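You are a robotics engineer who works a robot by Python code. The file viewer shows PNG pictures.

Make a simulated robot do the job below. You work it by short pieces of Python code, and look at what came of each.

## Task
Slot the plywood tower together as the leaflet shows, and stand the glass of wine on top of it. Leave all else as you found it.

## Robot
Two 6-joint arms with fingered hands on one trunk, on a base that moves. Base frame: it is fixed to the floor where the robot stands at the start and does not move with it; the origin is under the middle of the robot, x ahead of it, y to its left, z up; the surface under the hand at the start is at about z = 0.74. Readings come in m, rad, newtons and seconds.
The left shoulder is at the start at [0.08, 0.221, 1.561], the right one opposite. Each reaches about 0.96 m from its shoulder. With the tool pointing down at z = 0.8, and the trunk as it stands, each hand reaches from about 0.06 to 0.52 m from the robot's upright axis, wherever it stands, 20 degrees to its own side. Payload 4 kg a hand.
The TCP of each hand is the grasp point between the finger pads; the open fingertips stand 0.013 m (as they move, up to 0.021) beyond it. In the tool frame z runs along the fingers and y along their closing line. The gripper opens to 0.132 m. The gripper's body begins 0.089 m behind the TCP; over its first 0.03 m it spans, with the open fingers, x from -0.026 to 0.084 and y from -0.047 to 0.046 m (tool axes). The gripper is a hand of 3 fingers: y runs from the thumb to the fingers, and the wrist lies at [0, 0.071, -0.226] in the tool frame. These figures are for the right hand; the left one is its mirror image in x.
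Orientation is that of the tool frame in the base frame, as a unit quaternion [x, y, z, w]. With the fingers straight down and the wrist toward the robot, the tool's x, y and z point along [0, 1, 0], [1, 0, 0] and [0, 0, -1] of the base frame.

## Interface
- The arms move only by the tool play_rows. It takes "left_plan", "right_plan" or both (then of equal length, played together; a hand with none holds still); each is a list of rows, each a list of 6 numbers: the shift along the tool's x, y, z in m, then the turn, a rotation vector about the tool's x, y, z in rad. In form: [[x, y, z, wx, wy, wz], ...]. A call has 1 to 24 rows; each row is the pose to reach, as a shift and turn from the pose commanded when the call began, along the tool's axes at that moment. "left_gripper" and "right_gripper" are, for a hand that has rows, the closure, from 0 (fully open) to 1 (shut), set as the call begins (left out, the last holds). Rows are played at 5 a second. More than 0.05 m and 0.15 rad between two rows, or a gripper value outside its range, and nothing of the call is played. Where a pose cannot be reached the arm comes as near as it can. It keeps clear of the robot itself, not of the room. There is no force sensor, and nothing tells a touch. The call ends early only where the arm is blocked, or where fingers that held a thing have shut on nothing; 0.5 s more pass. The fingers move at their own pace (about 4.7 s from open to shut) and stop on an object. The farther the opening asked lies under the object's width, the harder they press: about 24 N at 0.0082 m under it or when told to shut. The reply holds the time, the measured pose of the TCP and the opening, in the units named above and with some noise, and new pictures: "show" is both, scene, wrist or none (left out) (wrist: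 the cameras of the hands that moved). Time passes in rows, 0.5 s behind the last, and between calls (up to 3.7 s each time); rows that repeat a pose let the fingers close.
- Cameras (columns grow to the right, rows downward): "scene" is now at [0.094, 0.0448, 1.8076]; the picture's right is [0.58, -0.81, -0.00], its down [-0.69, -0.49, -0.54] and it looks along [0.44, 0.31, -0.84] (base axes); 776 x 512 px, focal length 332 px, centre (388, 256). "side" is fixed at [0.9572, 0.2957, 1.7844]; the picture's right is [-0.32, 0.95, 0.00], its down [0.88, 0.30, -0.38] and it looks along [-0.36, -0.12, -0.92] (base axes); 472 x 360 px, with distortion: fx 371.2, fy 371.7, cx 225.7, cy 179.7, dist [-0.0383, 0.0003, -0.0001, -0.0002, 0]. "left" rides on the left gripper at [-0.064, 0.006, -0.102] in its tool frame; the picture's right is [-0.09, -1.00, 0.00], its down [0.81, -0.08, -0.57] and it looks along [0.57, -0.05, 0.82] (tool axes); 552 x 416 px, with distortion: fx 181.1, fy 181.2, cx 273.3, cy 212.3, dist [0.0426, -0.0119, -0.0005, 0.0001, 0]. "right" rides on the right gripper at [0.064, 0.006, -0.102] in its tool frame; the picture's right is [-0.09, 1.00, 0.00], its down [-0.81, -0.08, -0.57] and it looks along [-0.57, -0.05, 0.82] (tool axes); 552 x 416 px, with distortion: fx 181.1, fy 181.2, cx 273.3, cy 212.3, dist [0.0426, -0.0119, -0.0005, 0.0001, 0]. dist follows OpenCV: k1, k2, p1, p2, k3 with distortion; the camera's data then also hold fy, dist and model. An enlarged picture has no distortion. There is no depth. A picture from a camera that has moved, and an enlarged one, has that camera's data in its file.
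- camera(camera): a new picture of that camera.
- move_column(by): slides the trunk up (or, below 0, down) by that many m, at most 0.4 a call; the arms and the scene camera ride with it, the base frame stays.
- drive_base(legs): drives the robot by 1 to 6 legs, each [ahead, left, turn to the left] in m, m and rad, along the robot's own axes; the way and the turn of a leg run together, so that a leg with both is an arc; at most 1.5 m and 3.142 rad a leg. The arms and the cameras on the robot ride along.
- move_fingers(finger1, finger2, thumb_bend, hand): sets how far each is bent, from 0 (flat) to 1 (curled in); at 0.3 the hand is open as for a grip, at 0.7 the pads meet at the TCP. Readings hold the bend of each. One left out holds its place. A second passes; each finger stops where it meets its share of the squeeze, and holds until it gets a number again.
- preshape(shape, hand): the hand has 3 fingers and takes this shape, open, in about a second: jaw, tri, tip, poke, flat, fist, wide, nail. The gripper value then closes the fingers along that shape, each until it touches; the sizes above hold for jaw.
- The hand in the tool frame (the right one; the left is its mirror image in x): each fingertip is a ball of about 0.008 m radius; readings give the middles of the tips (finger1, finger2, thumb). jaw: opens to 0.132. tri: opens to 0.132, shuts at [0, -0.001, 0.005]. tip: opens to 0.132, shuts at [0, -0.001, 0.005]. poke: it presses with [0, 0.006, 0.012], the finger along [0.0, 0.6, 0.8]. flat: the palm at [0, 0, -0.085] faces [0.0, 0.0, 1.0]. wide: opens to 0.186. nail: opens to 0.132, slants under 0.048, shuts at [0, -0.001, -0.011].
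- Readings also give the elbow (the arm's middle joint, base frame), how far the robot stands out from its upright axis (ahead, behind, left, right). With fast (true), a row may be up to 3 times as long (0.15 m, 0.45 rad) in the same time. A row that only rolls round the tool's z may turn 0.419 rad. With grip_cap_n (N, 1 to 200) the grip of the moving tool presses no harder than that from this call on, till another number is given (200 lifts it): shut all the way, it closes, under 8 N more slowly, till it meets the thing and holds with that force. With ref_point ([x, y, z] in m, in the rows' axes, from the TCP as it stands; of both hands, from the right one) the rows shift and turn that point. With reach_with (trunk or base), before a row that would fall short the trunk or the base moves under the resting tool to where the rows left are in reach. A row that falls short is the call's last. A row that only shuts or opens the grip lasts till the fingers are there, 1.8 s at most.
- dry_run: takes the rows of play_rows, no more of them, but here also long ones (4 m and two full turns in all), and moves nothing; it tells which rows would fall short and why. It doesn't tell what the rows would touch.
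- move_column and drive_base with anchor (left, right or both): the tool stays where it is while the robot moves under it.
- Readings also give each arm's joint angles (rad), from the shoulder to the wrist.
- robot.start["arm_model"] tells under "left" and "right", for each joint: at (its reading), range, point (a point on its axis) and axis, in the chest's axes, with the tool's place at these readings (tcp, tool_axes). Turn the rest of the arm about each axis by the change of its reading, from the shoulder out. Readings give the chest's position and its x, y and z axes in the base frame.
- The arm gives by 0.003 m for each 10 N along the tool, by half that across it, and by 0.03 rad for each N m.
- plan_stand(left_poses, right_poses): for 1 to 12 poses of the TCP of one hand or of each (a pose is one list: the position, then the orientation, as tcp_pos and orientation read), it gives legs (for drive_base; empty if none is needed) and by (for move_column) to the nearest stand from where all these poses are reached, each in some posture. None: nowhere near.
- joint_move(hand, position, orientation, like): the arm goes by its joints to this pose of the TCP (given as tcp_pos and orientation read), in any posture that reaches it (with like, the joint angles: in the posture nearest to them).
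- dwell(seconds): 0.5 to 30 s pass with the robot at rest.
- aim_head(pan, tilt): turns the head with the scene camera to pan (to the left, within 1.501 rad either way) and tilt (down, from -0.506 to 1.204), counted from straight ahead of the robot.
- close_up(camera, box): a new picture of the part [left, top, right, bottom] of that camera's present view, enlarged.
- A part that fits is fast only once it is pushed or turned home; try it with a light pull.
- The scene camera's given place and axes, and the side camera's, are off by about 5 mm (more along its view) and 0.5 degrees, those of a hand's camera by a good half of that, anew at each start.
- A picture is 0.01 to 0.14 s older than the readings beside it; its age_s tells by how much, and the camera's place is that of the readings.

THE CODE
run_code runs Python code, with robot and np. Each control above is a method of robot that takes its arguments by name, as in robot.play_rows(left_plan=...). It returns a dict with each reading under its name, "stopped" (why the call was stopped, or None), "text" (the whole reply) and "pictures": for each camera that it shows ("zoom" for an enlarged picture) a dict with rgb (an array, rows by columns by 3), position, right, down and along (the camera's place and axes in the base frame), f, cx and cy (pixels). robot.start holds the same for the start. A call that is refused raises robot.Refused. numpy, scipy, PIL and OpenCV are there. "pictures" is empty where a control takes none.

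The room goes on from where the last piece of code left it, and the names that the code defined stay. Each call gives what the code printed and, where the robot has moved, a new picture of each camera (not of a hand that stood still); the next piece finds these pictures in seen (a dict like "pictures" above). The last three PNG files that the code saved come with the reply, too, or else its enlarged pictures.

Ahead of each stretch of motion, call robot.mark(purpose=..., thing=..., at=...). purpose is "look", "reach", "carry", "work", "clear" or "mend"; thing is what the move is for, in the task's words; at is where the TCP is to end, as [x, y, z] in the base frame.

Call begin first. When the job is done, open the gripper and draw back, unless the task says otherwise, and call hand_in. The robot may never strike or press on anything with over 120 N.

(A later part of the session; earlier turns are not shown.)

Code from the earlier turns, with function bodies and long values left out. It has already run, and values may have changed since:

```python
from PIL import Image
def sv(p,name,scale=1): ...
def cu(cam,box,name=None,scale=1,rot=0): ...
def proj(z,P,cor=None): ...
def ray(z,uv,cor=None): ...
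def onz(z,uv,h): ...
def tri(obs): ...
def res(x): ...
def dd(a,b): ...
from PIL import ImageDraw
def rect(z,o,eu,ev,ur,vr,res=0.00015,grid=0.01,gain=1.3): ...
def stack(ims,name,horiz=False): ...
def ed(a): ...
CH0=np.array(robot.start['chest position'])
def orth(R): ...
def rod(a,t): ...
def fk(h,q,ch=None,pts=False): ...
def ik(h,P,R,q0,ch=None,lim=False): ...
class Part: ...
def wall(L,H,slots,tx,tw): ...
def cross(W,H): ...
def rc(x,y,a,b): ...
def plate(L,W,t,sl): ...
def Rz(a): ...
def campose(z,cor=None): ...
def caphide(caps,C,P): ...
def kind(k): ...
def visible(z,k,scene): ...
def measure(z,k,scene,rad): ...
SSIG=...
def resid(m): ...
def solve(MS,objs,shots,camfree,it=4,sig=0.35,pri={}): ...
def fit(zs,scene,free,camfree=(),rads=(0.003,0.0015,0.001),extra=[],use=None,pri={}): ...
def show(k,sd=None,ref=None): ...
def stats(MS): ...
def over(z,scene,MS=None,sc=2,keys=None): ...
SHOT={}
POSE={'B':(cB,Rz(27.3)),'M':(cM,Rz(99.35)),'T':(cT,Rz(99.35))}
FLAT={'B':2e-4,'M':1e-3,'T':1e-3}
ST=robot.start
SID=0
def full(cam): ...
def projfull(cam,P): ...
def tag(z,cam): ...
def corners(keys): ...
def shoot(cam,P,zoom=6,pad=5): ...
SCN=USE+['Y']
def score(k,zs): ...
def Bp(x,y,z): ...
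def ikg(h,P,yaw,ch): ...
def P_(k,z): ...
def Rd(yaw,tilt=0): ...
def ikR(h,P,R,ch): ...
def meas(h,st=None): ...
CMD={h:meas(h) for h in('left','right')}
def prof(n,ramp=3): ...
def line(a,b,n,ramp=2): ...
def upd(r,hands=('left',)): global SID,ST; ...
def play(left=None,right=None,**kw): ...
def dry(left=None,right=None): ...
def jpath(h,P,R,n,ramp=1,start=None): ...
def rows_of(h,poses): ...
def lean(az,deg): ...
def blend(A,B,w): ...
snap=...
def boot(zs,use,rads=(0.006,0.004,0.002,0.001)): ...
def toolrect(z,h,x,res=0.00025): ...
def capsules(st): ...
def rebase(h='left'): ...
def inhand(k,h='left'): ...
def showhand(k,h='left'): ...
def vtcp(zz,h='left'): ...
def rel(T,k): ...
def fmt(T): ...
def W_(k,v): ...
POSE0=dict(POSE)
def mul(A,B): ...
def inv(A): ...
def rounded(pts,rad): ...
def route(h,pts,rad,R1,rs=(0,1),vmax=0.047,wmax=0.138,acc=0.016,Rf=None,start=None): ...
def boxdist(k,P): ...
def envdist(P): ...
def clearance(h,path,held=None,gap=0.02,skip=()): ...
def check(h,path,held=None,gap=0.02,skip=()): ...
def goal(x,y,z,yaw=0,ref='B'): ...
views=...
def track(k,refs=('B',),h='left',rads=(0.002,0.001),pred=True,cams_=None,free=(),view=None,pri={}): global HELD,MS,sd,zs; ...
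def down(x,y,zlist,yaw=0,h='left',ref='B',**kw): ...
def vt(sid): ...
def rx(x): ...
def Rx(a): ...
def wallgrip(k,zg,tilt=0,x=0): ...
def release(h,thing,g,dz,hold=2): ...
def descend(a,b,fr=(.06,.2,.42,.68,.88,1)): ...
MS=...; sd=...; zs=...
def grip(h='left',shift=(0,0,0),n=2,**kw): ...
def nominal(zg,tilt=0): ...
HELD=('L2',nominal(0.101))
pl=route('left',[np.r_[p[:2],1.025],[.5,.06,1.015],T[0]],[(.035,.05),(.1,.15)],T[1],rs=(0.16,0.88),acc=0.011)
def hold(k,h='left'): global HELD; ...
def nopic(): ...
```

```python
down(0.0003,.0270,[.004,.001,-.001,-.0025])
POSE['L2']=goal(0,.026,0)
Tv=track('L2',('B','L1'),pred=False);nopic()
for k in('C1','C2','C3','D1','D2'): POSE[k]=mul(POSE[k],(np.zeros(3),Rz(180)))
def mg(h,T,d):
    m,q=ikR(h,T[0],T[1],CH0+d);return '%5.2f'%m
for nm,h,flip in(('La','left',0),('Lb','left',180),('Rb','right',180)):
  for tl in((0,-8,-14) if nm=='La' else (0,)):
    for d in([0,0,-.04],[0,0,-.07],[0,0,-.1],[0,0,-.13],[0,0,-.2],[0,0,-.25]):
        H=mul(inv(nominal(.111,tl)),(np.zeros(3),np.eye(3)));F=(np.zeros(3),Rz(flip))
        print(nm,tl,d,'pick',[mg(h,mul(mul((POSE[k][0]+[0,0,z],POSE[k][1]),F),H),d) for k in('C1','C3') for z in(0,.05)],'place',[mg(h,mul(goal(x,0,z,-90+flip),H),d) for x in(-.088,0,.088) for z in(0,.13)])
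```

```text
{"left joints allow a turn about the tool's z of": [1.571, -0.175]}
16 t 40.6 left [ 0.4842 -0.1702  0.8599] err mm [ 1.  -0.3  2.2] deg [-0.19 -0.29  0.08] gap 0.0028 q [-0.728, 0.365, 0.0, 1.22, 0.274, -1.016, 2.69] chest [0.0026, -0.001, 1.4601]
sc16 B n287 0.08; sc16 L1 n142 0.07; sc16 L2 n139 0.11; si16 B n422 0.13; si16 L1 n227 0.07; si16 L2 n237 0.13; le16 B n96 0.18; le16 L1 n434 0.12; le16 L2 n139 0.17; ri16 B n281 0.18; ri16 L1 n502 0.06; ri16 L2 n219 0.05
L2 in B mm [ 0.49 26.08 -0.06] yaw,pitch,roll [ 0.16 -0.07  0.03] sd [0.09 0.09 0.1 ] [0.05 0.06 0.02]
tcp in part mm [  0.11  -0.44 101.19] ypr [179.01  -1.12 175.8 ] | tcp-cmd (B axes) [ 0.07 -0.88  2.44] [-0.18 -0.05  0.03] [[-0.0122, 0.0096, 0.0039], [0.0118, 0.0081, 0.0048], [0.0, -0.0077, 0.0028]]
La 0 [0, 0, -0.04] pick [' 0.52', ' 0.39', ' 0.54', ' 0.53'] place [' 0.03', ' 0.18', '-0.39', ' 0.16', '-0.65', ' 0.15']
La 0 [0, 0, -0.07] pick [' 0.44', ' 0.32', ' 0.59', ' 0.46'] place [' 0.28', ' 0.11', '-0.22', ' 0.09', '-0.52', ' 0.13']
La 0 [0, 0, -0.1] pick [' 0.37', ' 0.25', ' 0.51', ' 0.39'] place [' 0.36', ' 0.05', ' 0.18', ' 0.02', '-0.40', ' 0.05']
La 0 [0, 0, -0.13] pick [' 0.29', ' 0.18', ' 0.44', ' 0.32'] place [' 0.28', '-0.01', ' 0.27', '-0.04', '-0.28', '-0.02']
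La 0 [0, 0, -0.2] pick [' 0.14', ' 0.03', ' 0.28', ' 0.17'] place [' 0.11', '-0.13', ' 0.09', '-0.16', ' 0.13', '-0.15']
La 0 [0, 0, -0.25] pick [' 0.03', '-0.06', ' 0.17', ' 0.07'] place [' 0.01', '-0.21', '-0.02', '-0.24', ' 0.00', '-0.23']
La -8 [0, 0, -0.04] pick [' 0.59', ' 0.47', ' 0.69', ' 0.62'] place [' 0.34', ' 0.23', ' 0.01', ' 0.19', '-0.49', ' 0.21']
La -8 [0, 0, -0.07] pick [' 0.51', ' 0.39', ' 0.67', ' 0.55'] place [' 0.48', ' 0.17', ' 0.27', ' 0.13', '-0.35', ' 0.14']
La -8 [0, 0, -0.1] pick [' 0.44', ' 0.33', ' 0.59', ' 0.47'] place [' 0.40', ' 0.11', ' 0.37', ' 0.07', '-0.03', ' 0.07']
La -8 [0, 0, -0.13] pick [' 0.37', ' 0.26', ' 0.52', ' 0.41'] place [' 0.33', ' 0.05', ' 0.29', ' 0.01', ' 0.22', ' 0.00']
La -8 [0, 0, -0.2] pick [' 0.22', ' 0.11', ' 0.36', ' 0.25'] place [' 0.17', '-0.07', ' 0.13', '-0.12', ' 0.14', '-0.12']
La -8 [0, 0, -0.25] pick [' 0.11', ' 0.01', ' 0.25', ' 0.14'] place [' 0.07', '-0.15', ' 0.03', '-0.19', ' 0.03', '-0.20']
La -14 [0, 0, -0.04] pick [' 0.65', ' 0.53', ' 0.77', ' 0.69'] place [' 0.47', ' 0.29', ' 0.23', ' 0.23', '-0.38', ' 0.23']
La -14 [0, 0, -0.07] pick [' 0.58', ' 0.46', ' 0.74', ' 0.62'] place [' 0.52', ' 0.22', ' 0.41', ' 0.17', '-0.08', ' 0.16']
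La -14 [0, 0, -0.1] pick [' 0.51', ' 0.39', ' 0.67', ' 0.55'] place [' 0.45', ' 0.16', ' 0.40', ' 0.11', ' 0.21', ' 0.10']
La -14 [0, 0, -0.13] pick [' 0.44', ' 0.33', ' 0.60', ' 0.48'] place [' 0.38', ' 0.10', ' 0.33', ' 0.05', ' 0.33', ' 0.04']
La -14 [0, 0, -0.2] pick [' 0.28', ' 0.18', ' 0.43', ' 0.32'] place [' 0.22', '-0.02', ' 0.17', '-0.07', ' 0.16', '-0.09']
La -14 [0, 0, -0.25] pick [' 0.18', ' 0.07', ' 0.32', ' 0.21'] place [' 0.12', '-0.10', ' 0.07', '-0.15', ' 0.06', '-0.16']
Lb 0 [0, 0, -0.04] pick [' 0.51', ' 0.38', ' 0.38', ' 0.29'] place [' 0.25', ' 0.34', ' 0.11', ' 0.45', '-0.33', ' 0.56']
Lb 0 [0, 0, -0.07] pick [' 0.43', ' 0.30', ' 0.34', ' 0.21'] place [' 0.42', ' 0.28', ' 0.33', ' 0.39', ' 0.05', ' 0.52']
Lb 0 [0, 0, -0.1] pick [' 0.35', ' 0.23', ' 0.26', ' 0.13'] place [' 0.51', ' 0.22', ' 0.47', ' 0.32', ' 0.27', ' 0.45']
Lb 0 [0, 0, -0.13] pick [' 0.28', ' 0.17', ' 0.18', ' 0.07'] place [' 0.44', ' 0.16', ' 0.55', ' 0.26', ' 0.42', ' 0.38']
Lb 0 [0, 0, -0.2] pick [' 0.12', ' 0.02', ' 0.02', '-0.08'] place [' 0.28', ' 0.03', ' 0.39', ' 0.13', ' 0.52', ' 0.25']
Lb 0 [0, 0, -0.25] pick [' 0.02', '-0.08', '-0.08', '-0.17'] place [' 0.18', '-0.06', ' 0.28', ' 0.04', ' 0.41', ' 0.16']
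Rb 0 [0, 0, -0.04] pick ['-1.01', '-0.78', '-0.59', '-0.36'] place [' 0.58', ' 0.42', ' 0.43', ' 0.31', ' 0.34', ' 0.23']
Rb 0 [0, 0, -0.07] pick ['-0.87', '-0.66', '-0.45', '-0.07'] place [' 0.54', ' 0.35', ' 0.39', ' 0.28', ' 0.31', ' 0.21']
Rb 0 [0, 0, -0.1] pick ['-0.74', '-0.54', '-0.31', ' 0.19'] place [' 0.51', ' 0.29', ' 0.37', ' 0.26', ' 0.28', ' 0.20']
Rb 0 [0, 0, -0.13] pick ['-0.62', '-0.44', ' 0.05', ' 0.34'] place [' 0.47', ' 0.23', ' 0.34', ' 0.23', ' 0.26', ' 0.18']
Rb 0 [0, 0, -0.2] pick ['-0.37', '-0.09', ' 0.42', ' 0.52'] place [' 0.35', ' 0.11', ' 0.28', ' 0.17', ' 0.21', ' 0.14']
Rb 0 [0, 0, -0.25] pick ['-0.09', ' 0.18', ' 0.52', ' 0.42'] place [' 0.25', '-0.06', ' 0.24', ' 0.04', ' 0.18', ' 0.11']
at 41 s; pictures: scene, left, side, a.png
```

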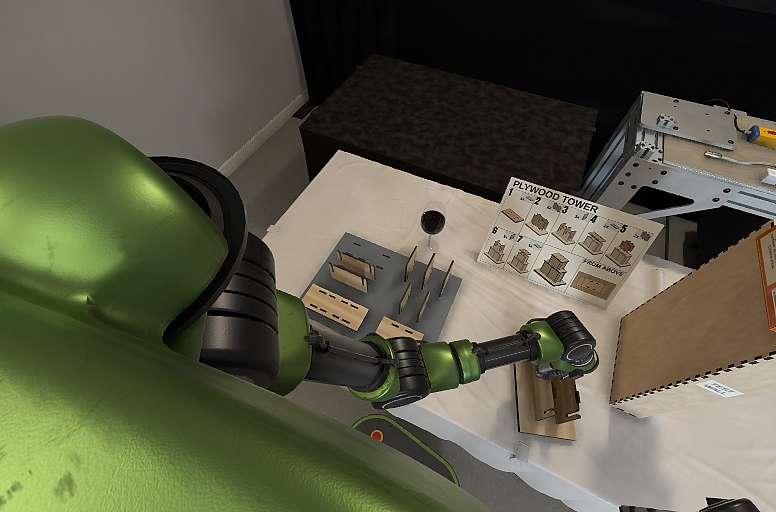

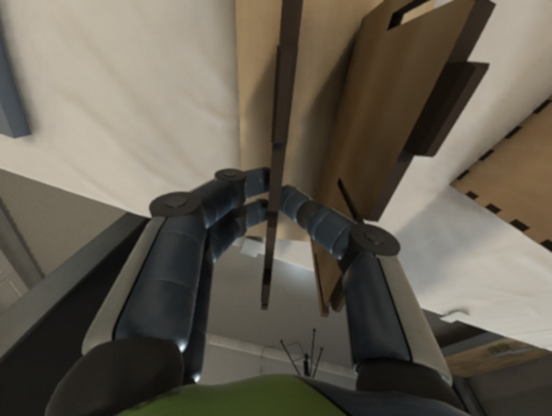

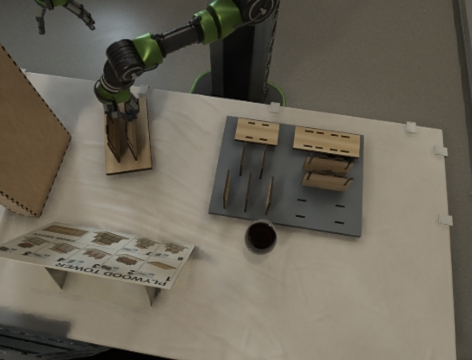

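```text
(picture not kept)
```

```python
ims=[]
for cam,zm in(('scene',16),('side',14),('right',10)):
    z=shoot(cam,Tv[0]+[0,0,.01],zm,pad=1)[0];sc=700/z['rgb'].shape[0];im=over(z,[],None,sc);d=ImageDraw.Draw(im)
    for t in ST['left_fingertips']:
        P=Tv[0]+Tv[1]@t;u,v=proj(z,P)[0]*sc;r=0.008*z['f']/((P-campose(z)[0])@campose(z)[1][:,2])*sc
        d.ellipse([u-r,v-r,u+r,v+r],outline=(255,255,0))
    ims.append(im)
ims[0].save('a.png');ims[1].save('b.png');ims[2].save('c.png')
```

```text
at 41 s; pictures: a.png, b.png, c.png
```

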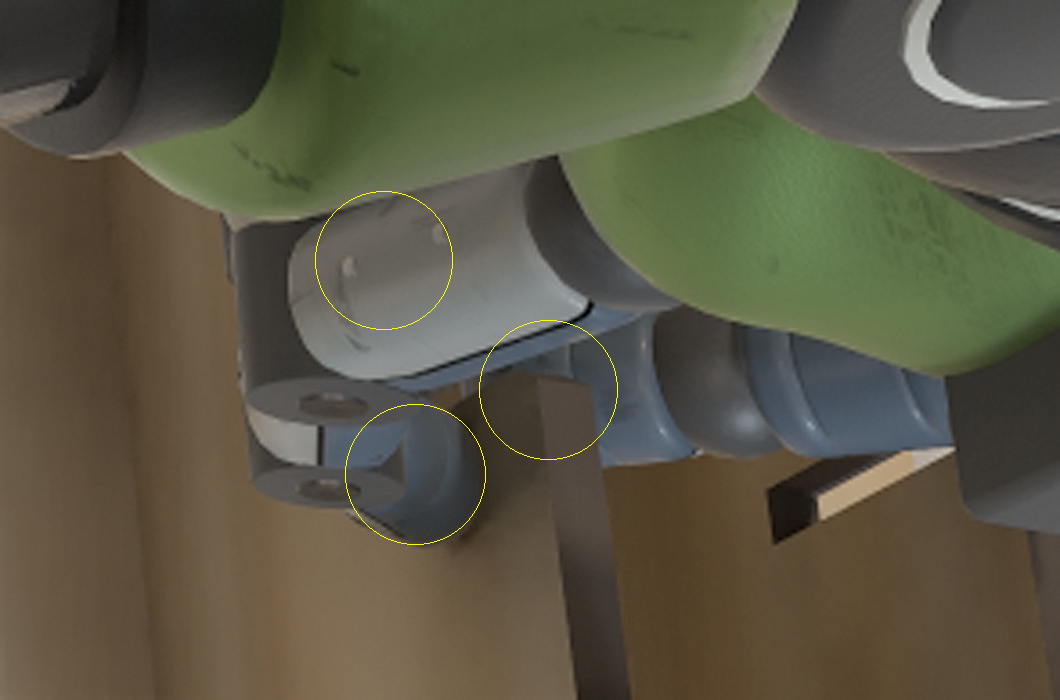

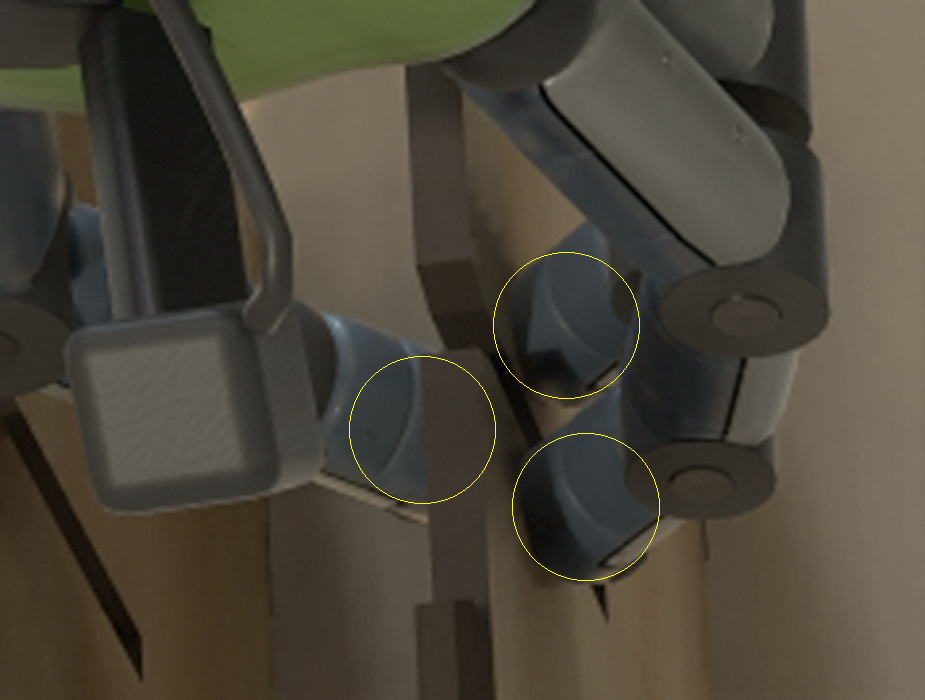

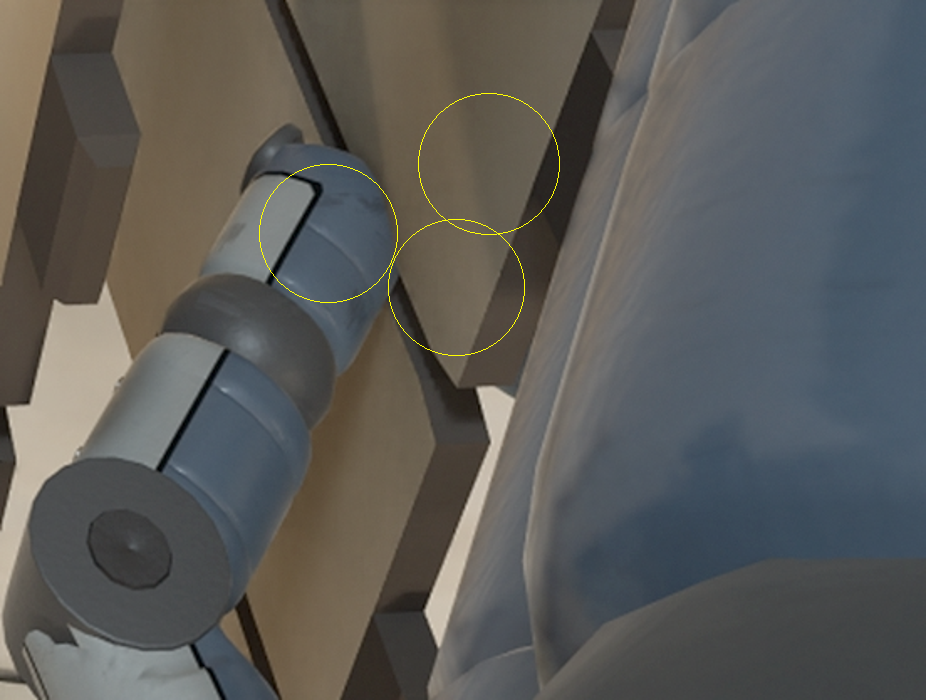

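```python
release('left','second long wall',0.86,0.05)
G3=wallgrip('C3',0.111,-14,0.0);hv=(G3[0]+[0,0,.04],G3[1])
pl=route('left',[np.r_[.5,-.1,.93],np.r_[G3[0][:2],.925],hv[0]],[(.04,.04),(.07,.024)],G3[1],rs=(0.1,0.9))+descend(hv,G3)
def survey(keys,free,cams_=(('scene',6),('side',6),('right',5))):
    global zs,MS,sd
    zs=snap(keys,cams_);MS,sd=fit(zs,SCN,free,use=keys,rads=(0.002,0.0013,0.001))
    for k in free: show(k,sd,'B' if k!='B' else None)
def gcheck(k,keys,h='left'):
    global zs
    zs=snap(keys,((h,2.5),));MS,sd=boot(zs,keys,(0.003,0.002,0.001));stats(MS);T=vtcp(zs,h);print('tcp in',k,fmt(rel(T,k)),(sd[(h,SID)]*1000).round(2));return T
if check('left',pl,None,0.018) and len(pl)<=24 and ST['left_finger_gap']>0.016:
    robot.mark(purpose='reach',thing='first lower cross wall',at=list(G3[0]))
    play(pl)
    survey(['B','L1','L2'],['B','L1','L2'])
    Tv=gcheck('C3',['C3','C2','C1','D1','D2','T']);nopic()
```

```text
{"left joints allow a turn about the tool's z of": [2.269, -0.175]}
17 t 43.1 left [ 0.4824 -0.1698  0.9071] err mm [-0.8  0.1 -0.6] deg [-0.19 -0.29  0.08] gap 0.0169 q [-0.728, 0.36, 0.0, 1.367, 0.255, -1.152, 2.731] chest [0.0032, -0.0007, 1.4607]
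17 rows; min margin 0.29
clear 10L2* 12L2* 26L2* 52L2* 76L2* 105L2* 85C3* 53C3* 38C3* 27C3* 20C3* 18C3* 14C3* 8C3* 6C3* 6C3* 6C3*
every row is in reach
{"left joints allow a turn about the tool's z of": [1.571, -1.047]}
18 t 46.9 left [0.5948 0.175  0.8587] err mm [-0.4  0.3  0.1] deg [-0.04 -0.    0.02] gap 0.0169 q [0.007, 0.187, 0.0, 1.443, 0.616, -1.342, 1.574] chest [0.003, 0.0006, 1.4611]
B in world mm [ 494.7  -194.01  758.34] yaw,pitch,roll [27.19  0.   -0.  ] sd [0.11 0.12 0.27] [0.01 0.01 0.02]
L1 in B mm [  0.35 -25.95   0.17] yaw,pitch,roll [ 0.    0.01 -0.02] sd [0.13 0.13 0.24] [0.04 0.04 0.02]
L2 in B mm [ 0.41 26.11  0.13] yaw,pitch,roll [ 0.12 -0.02  0.02] sd [0.13 0.13 0.25] [0.04 0.05 0.02]
le18 C2 n154 0.13; le18 C1 n185 0.15; le18 D2 n444 0.15; le18 C3 n84 0.12; le18 T n209 0.21
tcp in C3 mm [ -0.14   0.25 110.53] ypr [179.04  13.8  176.5 ] [0.07 0.08 0.05 0.27 0.44 0.42]
at 47 s; pictures: scene, left, side, a.png
```

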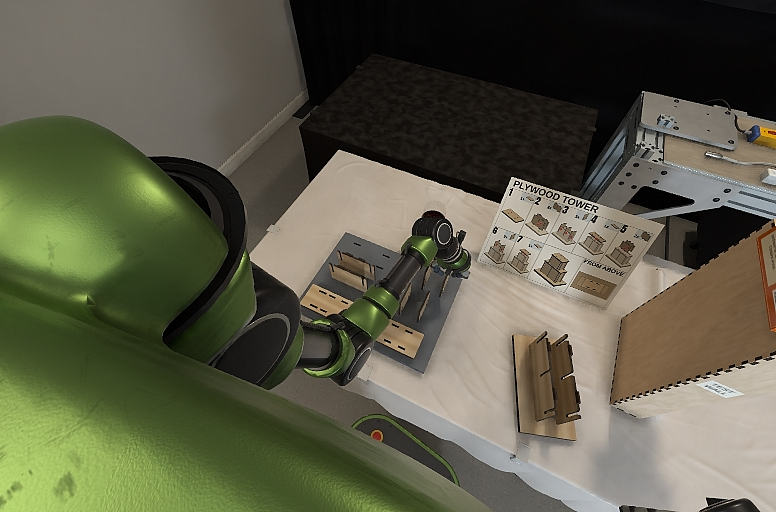

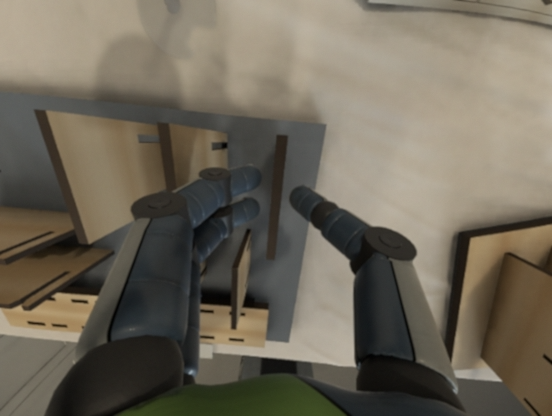

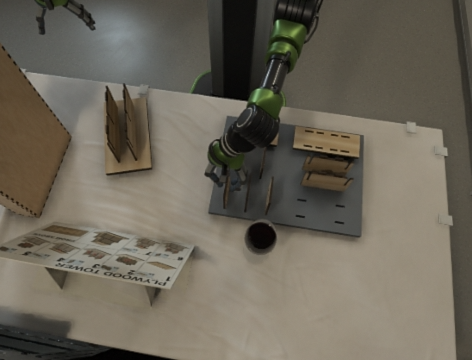

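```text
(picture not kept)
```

```python
X=mul(POSE0['B'],inv(POSE['B']))
for k in('B','L1','L2'): POSE[k]=mul(X,POSE[k])
survey(['B','L1','L2'],['L1','L2'])
def wallgrip(k,zg,tilt=0,x=0): return mul(POSE[k],(np.array([x,-0.0003,zg]),Rd(90,tilt)@Rx(-3.4)))
def nominal(zg,tilt=0,x=0,roll=4.): return inv((np.array([x,-0.0006,zg]),Rd(90,tilt)@Rx(-roll)))
print(fmt(inv(nominal(.1))))
G3=wallgrip('C3',0.1115,-14,0.0)
play([G3]*3,left_gripper=1.0);print(ST['left_fingertips'])
FLAT.pop('C3');HELD=('C3',nominal(0.110,-14))
T=mul(goal(0.0884,0,.132,-90),inv(HELD[1]));p=CMD['left'][0]
pl=route('left',[p+[0,0,.06],T[0]+[0,.12,.006],T[0]],[(.03,.04),(.06,.05)],T[1],rs=(0.12,0.9),acc=0.009,vmax=0.04)
if check('left',pl,HELD,0.006) and len(pl)<=24 and 0.002<ST['left_finger_gap']<0.007:
    robot.mark(purpose='carry',thing='first lower cross wall',at=list(mul(goal(.088,0,0,-90),inv(HELD[1]))[0]))
    play(pl)
    Tv=track('C3',('B','L1','L2'),rads=(0.004,0.002,0.001));views(Bp(0.088,0,.15))
```

```text
L1 in B mm [  0.39 -25.98   0.  ] yaw,pitch,roll [ 0.01 -0.02  0.01] sd [0.07 0.06 0.09] [0.03 0.04 0.01]
L2 in B mm [ 0.46 26.06 -0.01] yaw,pitch,roll [ 0.13 -0.05  0.04] sd [0.07 0.06 0.1 ] [0.04 0.04 0.01]
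mm [  0.   -0.6 100. ] ypr [180.   0. 176.]
{"left joints allow a turn about the tool's z of": [1.571, -1.047]}
19 t 48.5 left [0.5946 0.1753 0.859 ] err mm [-0.6  0.6 -0.1] deg [ 0.43 -0.2   0.16] gap 0.0015 q [0.002, 0.182, 0.0, 1.452, 0.606, -1.328, 1.59] chest [0.003, 0.0006, 1.4611]
[[-0.0116, 0.0093, 0.0048], [0.0118, 0.0082, 0.005], [0.0006, -0.0082, 0.0024]]
17 rows; min margin 0.02
clear 0Y 0Y 16Y 39Y 56D2 74Y 89Y 106Y 123Y 106L2 77L2 46L2 19L2 6L2 4L2 4L2 4L1
every row is in reach
at 49 s; pictures: scene, left, side, 319_zoom.png, 320_zoom.png, 321_zoom.png
```

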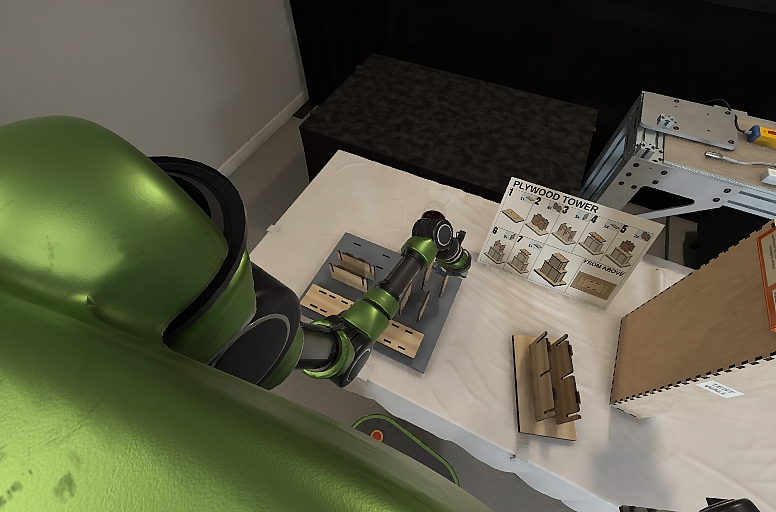

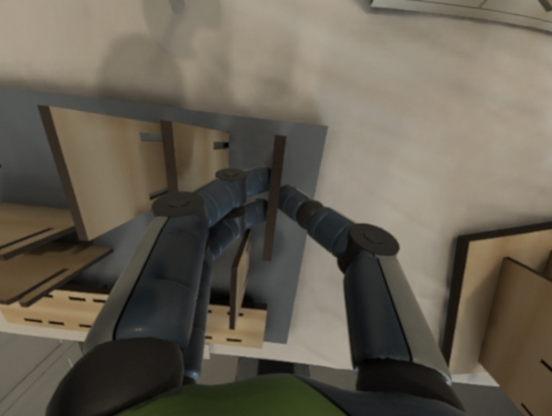

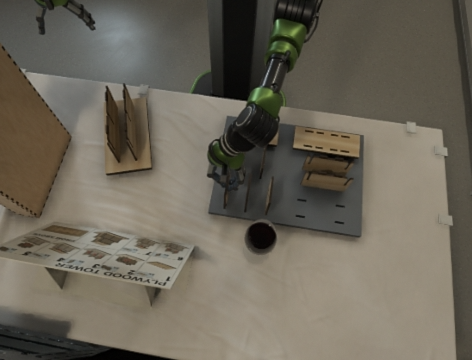

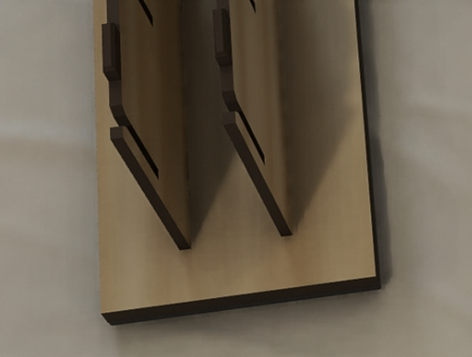

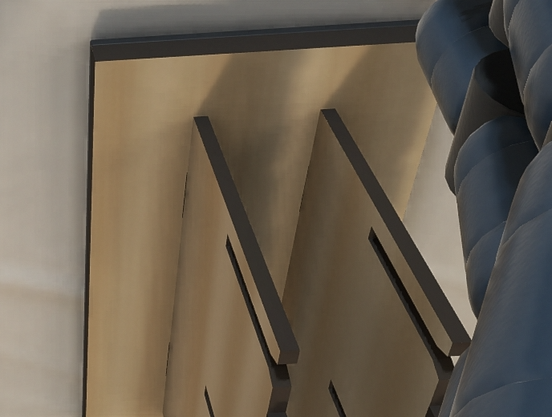

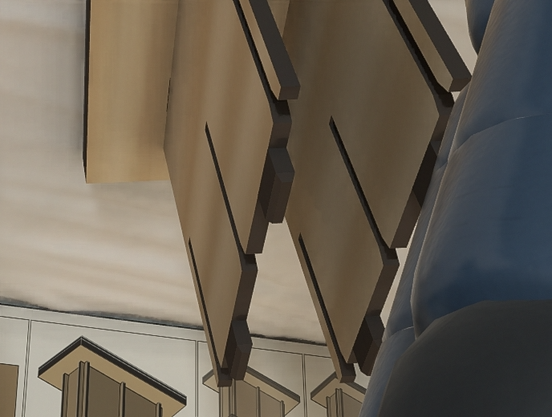

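```python
T=mul(goal(0.0884,0,.134,-90),inv(HELD[1]));p=CMD['left'][0]
pl=route('left',[p+[0,0,.07],T[0]+[0,.15,.012],T[0]],[(.035,.04),(.06,.05)],T[1],rs=(0.25,1.0),acc=0.009,vmax=0.04)
if check('left',pl,HELD,0.006):
    robot.mark(purpose='carry',thing='first lower cross wall',at=list(mul(goal(.088,0,0,-90),inv(HELD[1]))[0]))
    play(pl)
    Tv=track('C3',('B','L1','L2'),rads=(0.004,0.002,0.001));views(Bp(0.088,0,.15))
```

```text
17 rows; min margin 0.08
clear 0Y 0Y 17Y 42Y 55D2 80D2 107Y 127Y 132L2 103L2 75L2 48L2 24L2 9L2 7L2 6L2 6L2
every row is in reach
{"left joints allow a turn about the tool's z of": [0.175, -1.92]}
20 t 52.8 left [ 0.5736 -0.1537  1.0037] err mm [ 0.6 -0.2  0.7] deg [-0.03 -0.23  0.21] gap 0.0017 q [-0.527, 0.634, 0.0, 1.183, 0.691, -1.909, 1.131] chest [0.0025, -0.0015, 1.461]
sc20 B n394 0.08; sc20 L1 n362 0.08; sc20 L2 n382 0.09; sc20 C3 n217 0.15; si20 B n394 0.36; si20 L1 n172 0.45; si20 L2 n368 0.41; si20 C3 n283 0.09; le20 B n204 0.31; le20 L1 n55 0.23; le20 L2 n247 0.13; le20 C3 n21 0.14; ri20 B n245 0.18; ri20 L1 n436 0.07; ri20 L2 n229 0.07; ri20 C3 n39 0.20
C3 in B mm [ 85.19   1.23 135.05] yaw,pitch,roll [-90.74   0.62  -1.84] sd [0.05 0.05 0.09] [0.05 0.05 0.07]
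tcp in part mm [  0.42  -1.14 109.53] ypr [-179.64   14.66  173.95] | tcp-cmd (B axes) [-0.26 -0.41  0.55] [-0.02 -0.16  0.14] [[-0.0116, 0.0093, 0.0048], [0.0118, 0.0082, 0.005], [0.0006, -0.0082, 0.0024]]
at 53 s; pictures: scene, left, side, a.png
```

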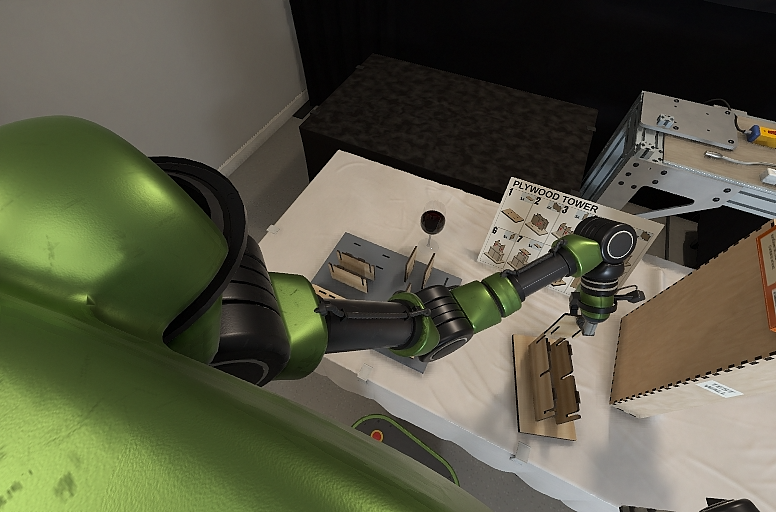

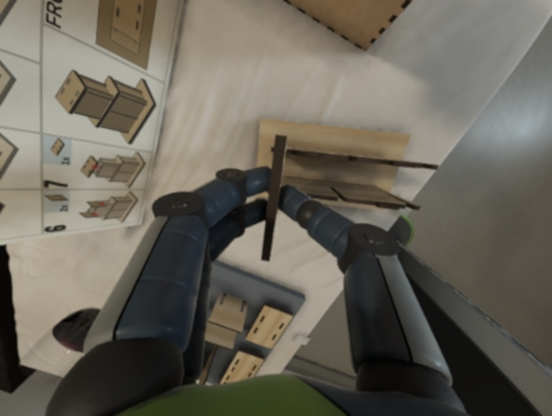

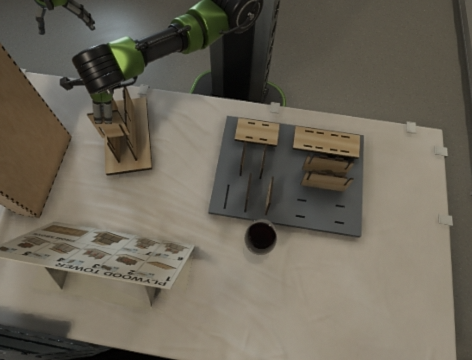

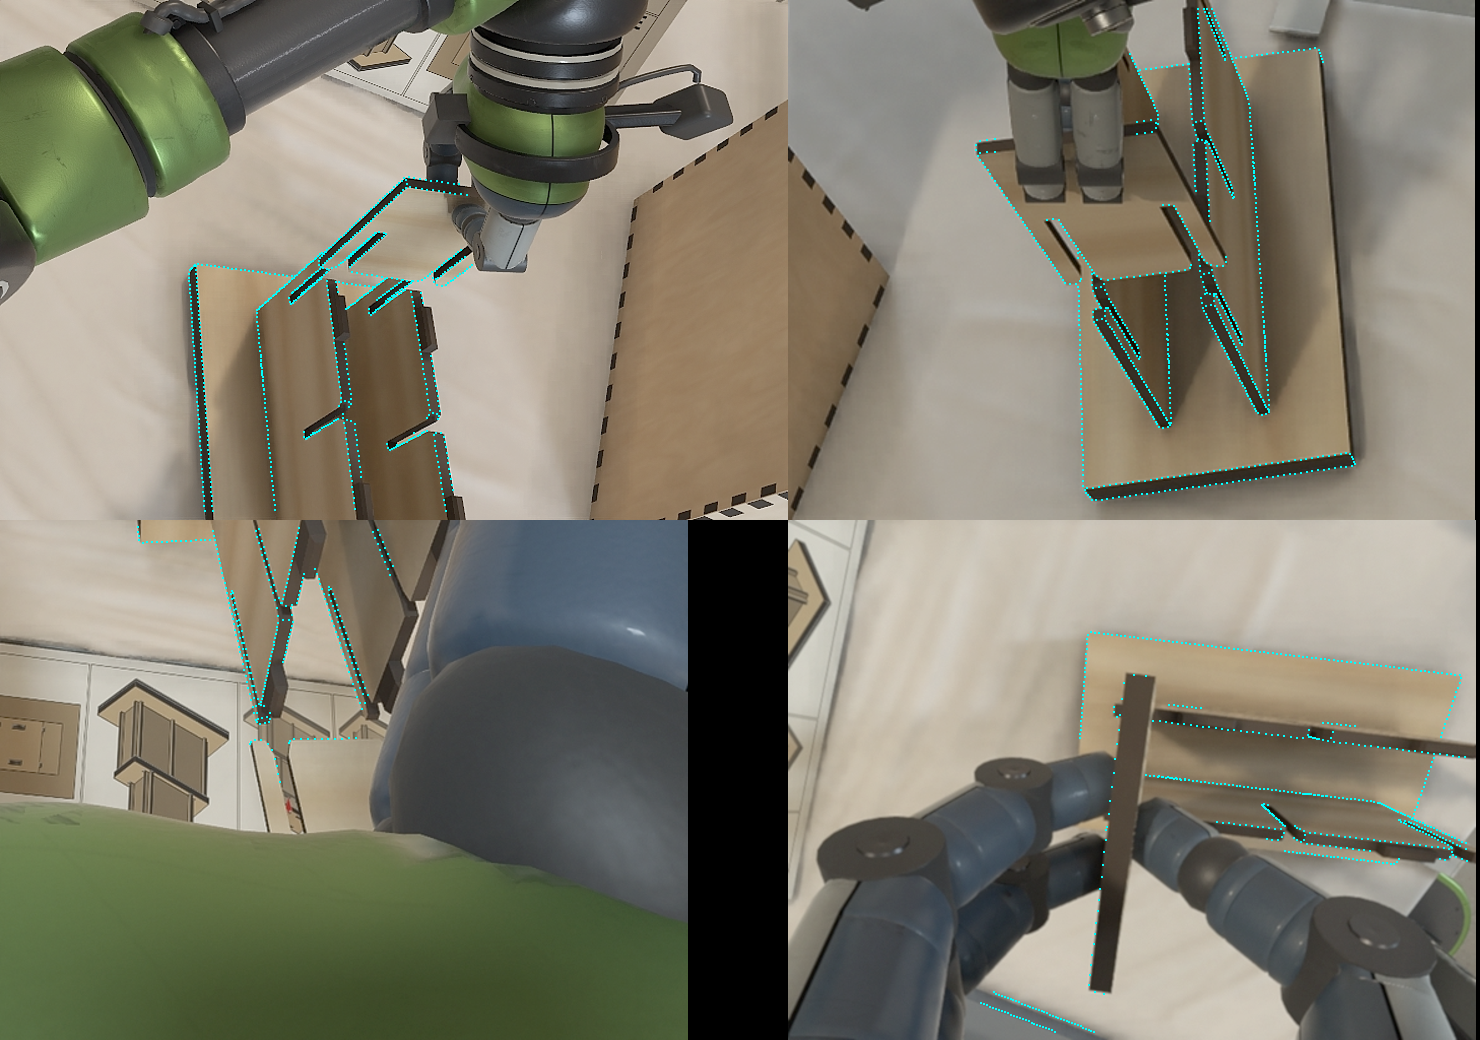

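```python
SSIG['side']=np.r_[[1e-4]*3,[3e-4]*3]
MS,sd=fit(zs,SCN,['C3'],rads=(0.0015,0.001),use=['B','L1','L2','C3']);stats(MS);show('C3',sd,'B');print(SHOT[('side',SID)]*1000,[ (z['position'],z['along']) for z in zs if z['cam']=='side'][0])
hold('C3')
robot.mark(purpose='work',thing='first lower cross wall into the long walls',at=list(mul(goal(.088,0,0,-90),inv(HELD[1]))[0]))
def at(x,y,z,yaw=0,ref='B'): return mul(goal(x,y,z,yaw,ref),inv(HELD[1]))
play(line(CMD['left'],at(.0884,0,.126,-90),3,1)+[at(.0884,0,z,-90) for z in(.122,.118,.113,.108)])
Tv=track('C3',('B','L1','L2'));nopic()
```

```text
sc20 B n394 0.08; sc20 L1 n362 0.08; sc20 L2 n381 0.09; sc20 C3 n218 0.14; si20 B n398 0.16; si20 L1 n170 0.09; si20 L2 n366 0.08; si20 C3 n283 0.08; le20 B n205 0.31; le20 L1 n55 0.27; le20 L2 n248 0.14; le20 C3 n21 0.12; ri20 B n245 0.18; ri20 L1 n436 0.07; ri20 L2 n229 0.07; ri20 C3 n39 0.20
C3 in B mm [ 85.31   1.11 134.94] yaw,pitch,roll [-90.75   0.65  -1.84] sd [0.05 0.05 0.09] [0.05 0.05 0.07]
[-0.0131  0.0197 -0.0228 -0.1814 -0.1183  0.0481] (array([0.9572, 0.2957, 1.7844]), array([-0.3631, -0.1227, -0.9236]))
{"left joints allow a turn about the tool's z of": [0.349, -1.92]}
21 t 54.6 left [ 0.5725 -0.1533  0.9753] err mm [-0.1  0.3 -0.8] deg [-0.07 -0.05 -0.12] gap 0.0012 q [-0.534, 0.604, 0.0, 1.159, 0.654, -1.841, 1.087] chest [0.0025, -0.0014, 1.461]
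sc21 B n400 0.11; sc21 L1 n350 0.16; sc21 L2 n355 0.16; sc21 C3 n183 0.11; si21 B n388 0.14; si21 L1 n152 0.11; si21 L2 n317 0.09; si21 C3 n217 0.09; le21 B n398 0.27; le21 L1 n115 0.37; le21 L2 n486 0.11; le21 C3 n46 0.14; ri21 B n265 0.15; ri21 L1 n461 0.10; ri21 L2 n226 0.12; ri21 C3 n78 0.19
C3 in B mm [ 89.26   0.44 107.81] yaw,pitch,roll [-90.29   0.03   0.39] sd [0.07 0.05 0.12] [0.05 0.05 0.07]
tcp in part mm [  0.22  -0.99 109.5 ] ypr [-179.57   14.57  174.47] | tcp-cmd (B axes) [0.12 0.02 0.22] [ 0.12 -0.04 -0.23] [[-0.0116, 0.0093, 0.0048], [0.0118, 0.0082, 0.005], [0.0003, -0.0081, 0.0038]]
at 55 s; pictures: scene, left, side, a.png
```

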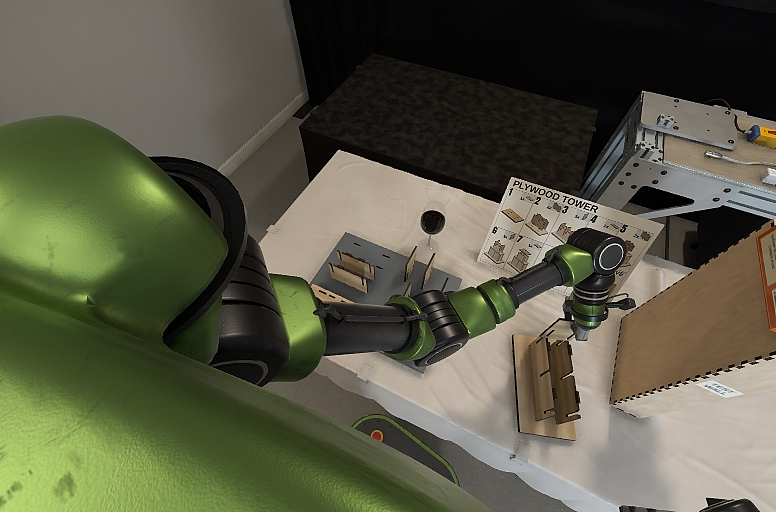

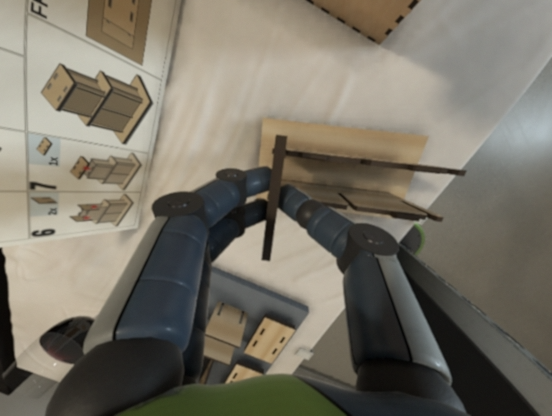

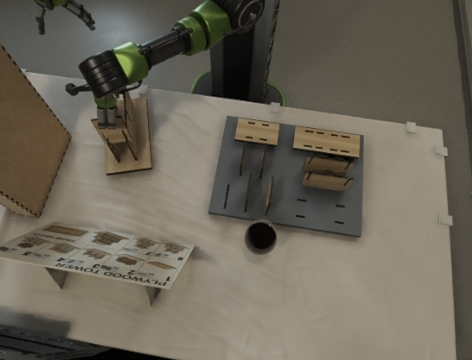

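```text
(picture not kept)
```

```python
hold('C3')
play([at(.0884,0,z,-90) for z in(.103,.094,.083,.073,.066,.061,.057,.053,.049,.044)])
Tv=track('C3',('B','L1','L2'));nopic()
```

```text
{"left joints allow a turn about the tool's z of": [4.189, -1.92]}
22 t 57.0 left [ 0.5722 -0.1537  0.9132] err mm [-0.5  0.3  0.9] deg [ 0.1  -0.34  0.06] gap 0.0012 q [-0.536, 0.604, 0.0, 0.974, 0.634, -1.689, 0.983] chest [0.0025, -0.0014, 1.461]
sc22 B n413 0.45; sc22 L1 n278 0.67; sc22 L2 n356 0.42; sc22 C3 n125 0.08; si22 B n352 0.13; si22 L2 n112 1.08; si22 C3 n119 1.35; si22 L1 n57 1.06; le22 B n264 0.33; le22 L1 n64 1.82; le22 L2 n380 0.22; le22 C3 n20 0.17; ri22 B n259 0.27; ri22 L1 n345 0.68; ri22 L2 n223 0.18; ri22 C3 n35 0.21
C3 in B mm [88.7   0.52 44.3 ] yaw,pitch,roll [-89.93   0.16   0.27] sd [0.12 0.08 0.17] [0.07 0.08 0.1 ]
tcp in part mm [  0.13  -0.97 109.29] ypr [-179.45   14.44  174.38] | tcp-cmd (B axes) [-0.07  0.33  0.3 ] [ 0.41 -0.39 -0.01] [[-0.0116, 0.0093, 0.0048], [0.0118, 0.0082, 0.005], [0.0003, -0.0081, 0.0038]]
at 57 s; pictures: scene, left, side, a.png
```

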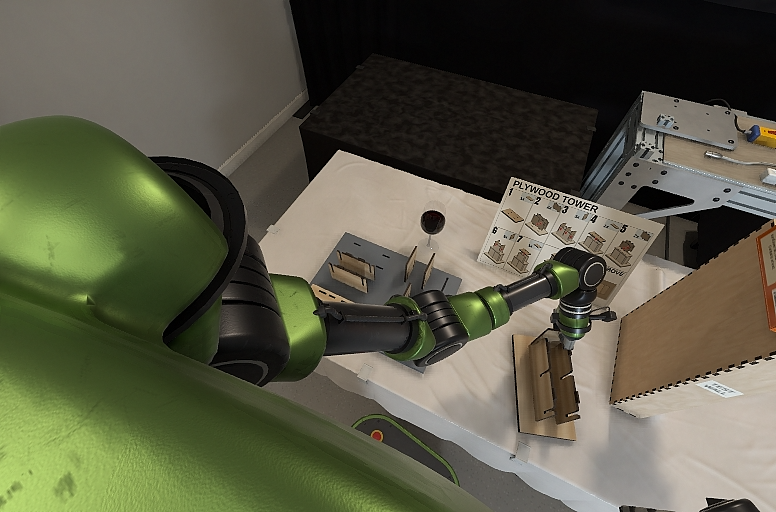

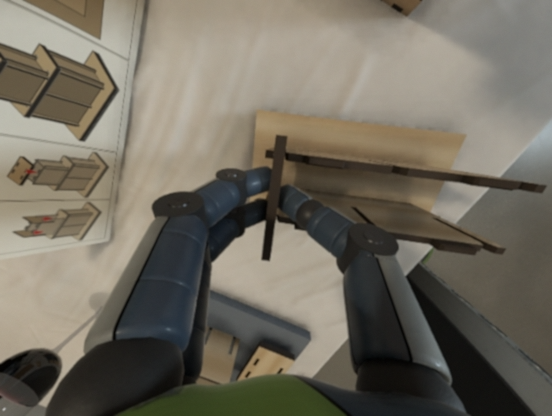

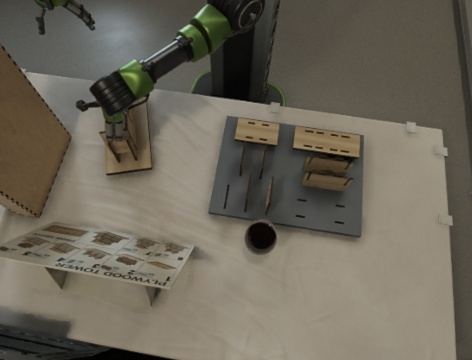

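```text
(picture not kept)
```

```python
MS,sd=fit(zs,SCN,['C3','L1','L2'],rads=(0.002,0.0015,0.001),use=['B','L1','L2','C3']);stats(MS)
for k in('L1','L2','C3'): show(k,sd,'B')
views(Bp(0.07,0,.1))
```

```text
sc22 B n413 0.08; sc22 L1 n281 0.11; sc22 L2 n349 0.14; sc22 C3 n124 0.08; si22 B n351 0.14; si22 L2 n194 0.82; si22 C3 n124 0.13; si22 L1 n104 0.50; le22 B n260 0.39; le22 L1 n62 0.12; le22 L2 n363 0.14; le22 C3 n19 0.07; ri22 B n246 0.23; ri22 L1 n346 0.08; ri22 L2 n179 0.09; ri22 C3 n43 0.13
L1 in B mm [  0.44 -25.84   0.1 ] yaw,pitch,roll [ 0.11 -0.04 -0.56] sd [0.08 0.07 0.1 ] [0.04 0.05 0.03]
L2 in B mm [ 0.44 26.16 -0.01] yaw,pitch,roll [ 0.19 -0.05 -0.32] sd [0.08 0.06 0.1 ] [0.04 0.06 0.02]
C3 in B mm [88.79  1.05 44.37] yaw,pitch,roll [-89.81  -0.07   0.29] sd [0.1  0.08 0.16] [0.06 0.06 0.09]
at 57 s; pictures: a.png
```

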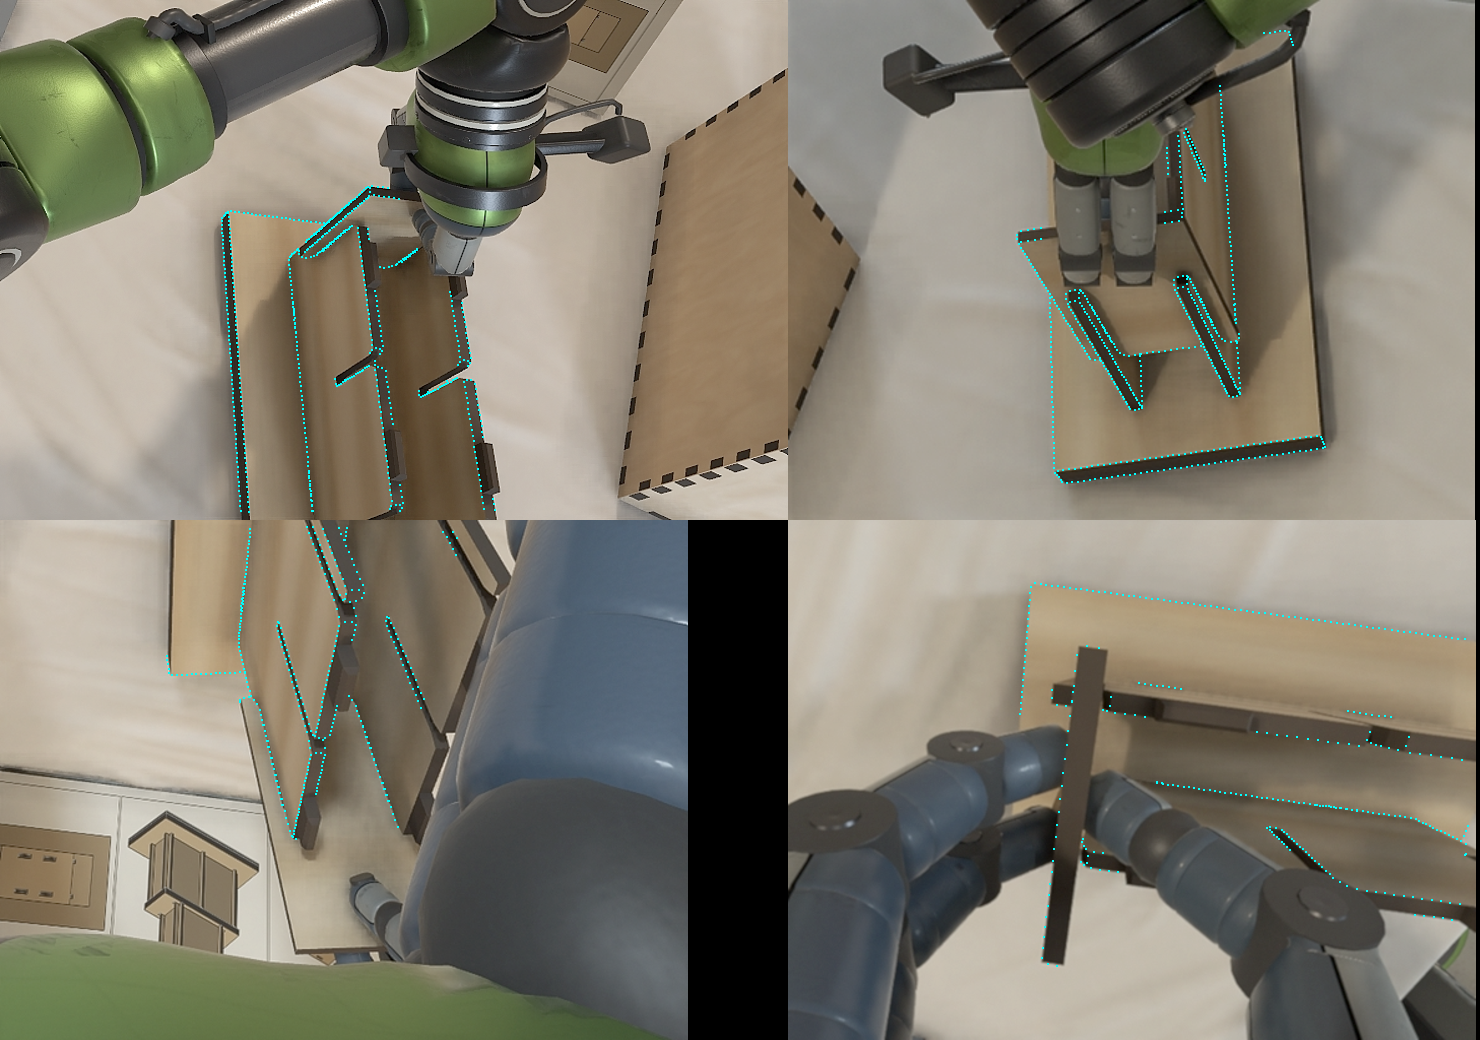

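```python
hold('C3')
play([at(.0885,0.0001,z,-90) for z in(.041,.034,.026,.018,.011,.006,.002,-.0005,-.002)])
POSE['L1']=goal(.0004,-.026,0);POSE['L2']=goal(.0004,.026,0);POSE['C3']=goal(.0885,0,0.0005,-90)
Tv=track('C3',('B','L1','L2'),pred=False,free=('L1','L2'));views(Bp(0.07,0,.1))
```

```text
{"left joints allow a turn about the tool's z of": [1.571, -1.92]}
23 t 59.0 left [ 0.5726 -0.1542  0.8693] err mm [-0.8  0.6  3.4] deg [-0.12 -0.19  0.29] gap 0.001 q [-0.534, 0.654, 0.0, 0.752, 0.635, -1.555, 0.881] chest [0.0027, -0.0005, 1.4612]
sc23 B n434 0.07; sc23 L1 n274 0.08; sc23 L2 n350 0.11; sc23 C3 n106 0.14; si23 B n353 0.10; si23 L1 n92 0.09; si23 L2 n85 0.07; si23 C3 n82 0.08; le23 B n321 0.39; le23 L1 n103 0.10; le23 L2 n410 0.11; le23 C3 n57 0.27; ri23 B n275 0.18; ri23 L1 n414 0.08; ri23 L2 n208 0.07; ri23 C3 n44 0.08
C3 in B mm [88.59 -0.12 -0.37] yaw,pitch,roll [-89.92   0.32   0.  ] sd [0.12 0.09 0.12] [0.06 0.07 0.09]
L1 in B mm [  0.39 -25.95   0.04] yaw,pitch,roll [0.05 0.01 0.3 ] sd [0.08 0.07 0.1 ] [0.04 0.05 0.02]
L2 in B mm [ 0.39 26.    0.09] yaw,pitch,roll [ 0.08 -0.01  0.34] sd [0.07 0.05 0.09] [0.04 0.04 0.02]
tcp in part mm [  0.17  -1.09 109.77] ypr [-179.38   14.93  174.55] | tcp-cmd (B axes) [-0.06  0.42  2.47] [ 0.01 -0.26  0.22] [[-0.0116, 0.0093, 0.0048], [0.0118, 0.0082, 0.005], [0.0003, -0.0081, 0.0038]]
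at 59 s; pictures: scene, left, side, a.png
```

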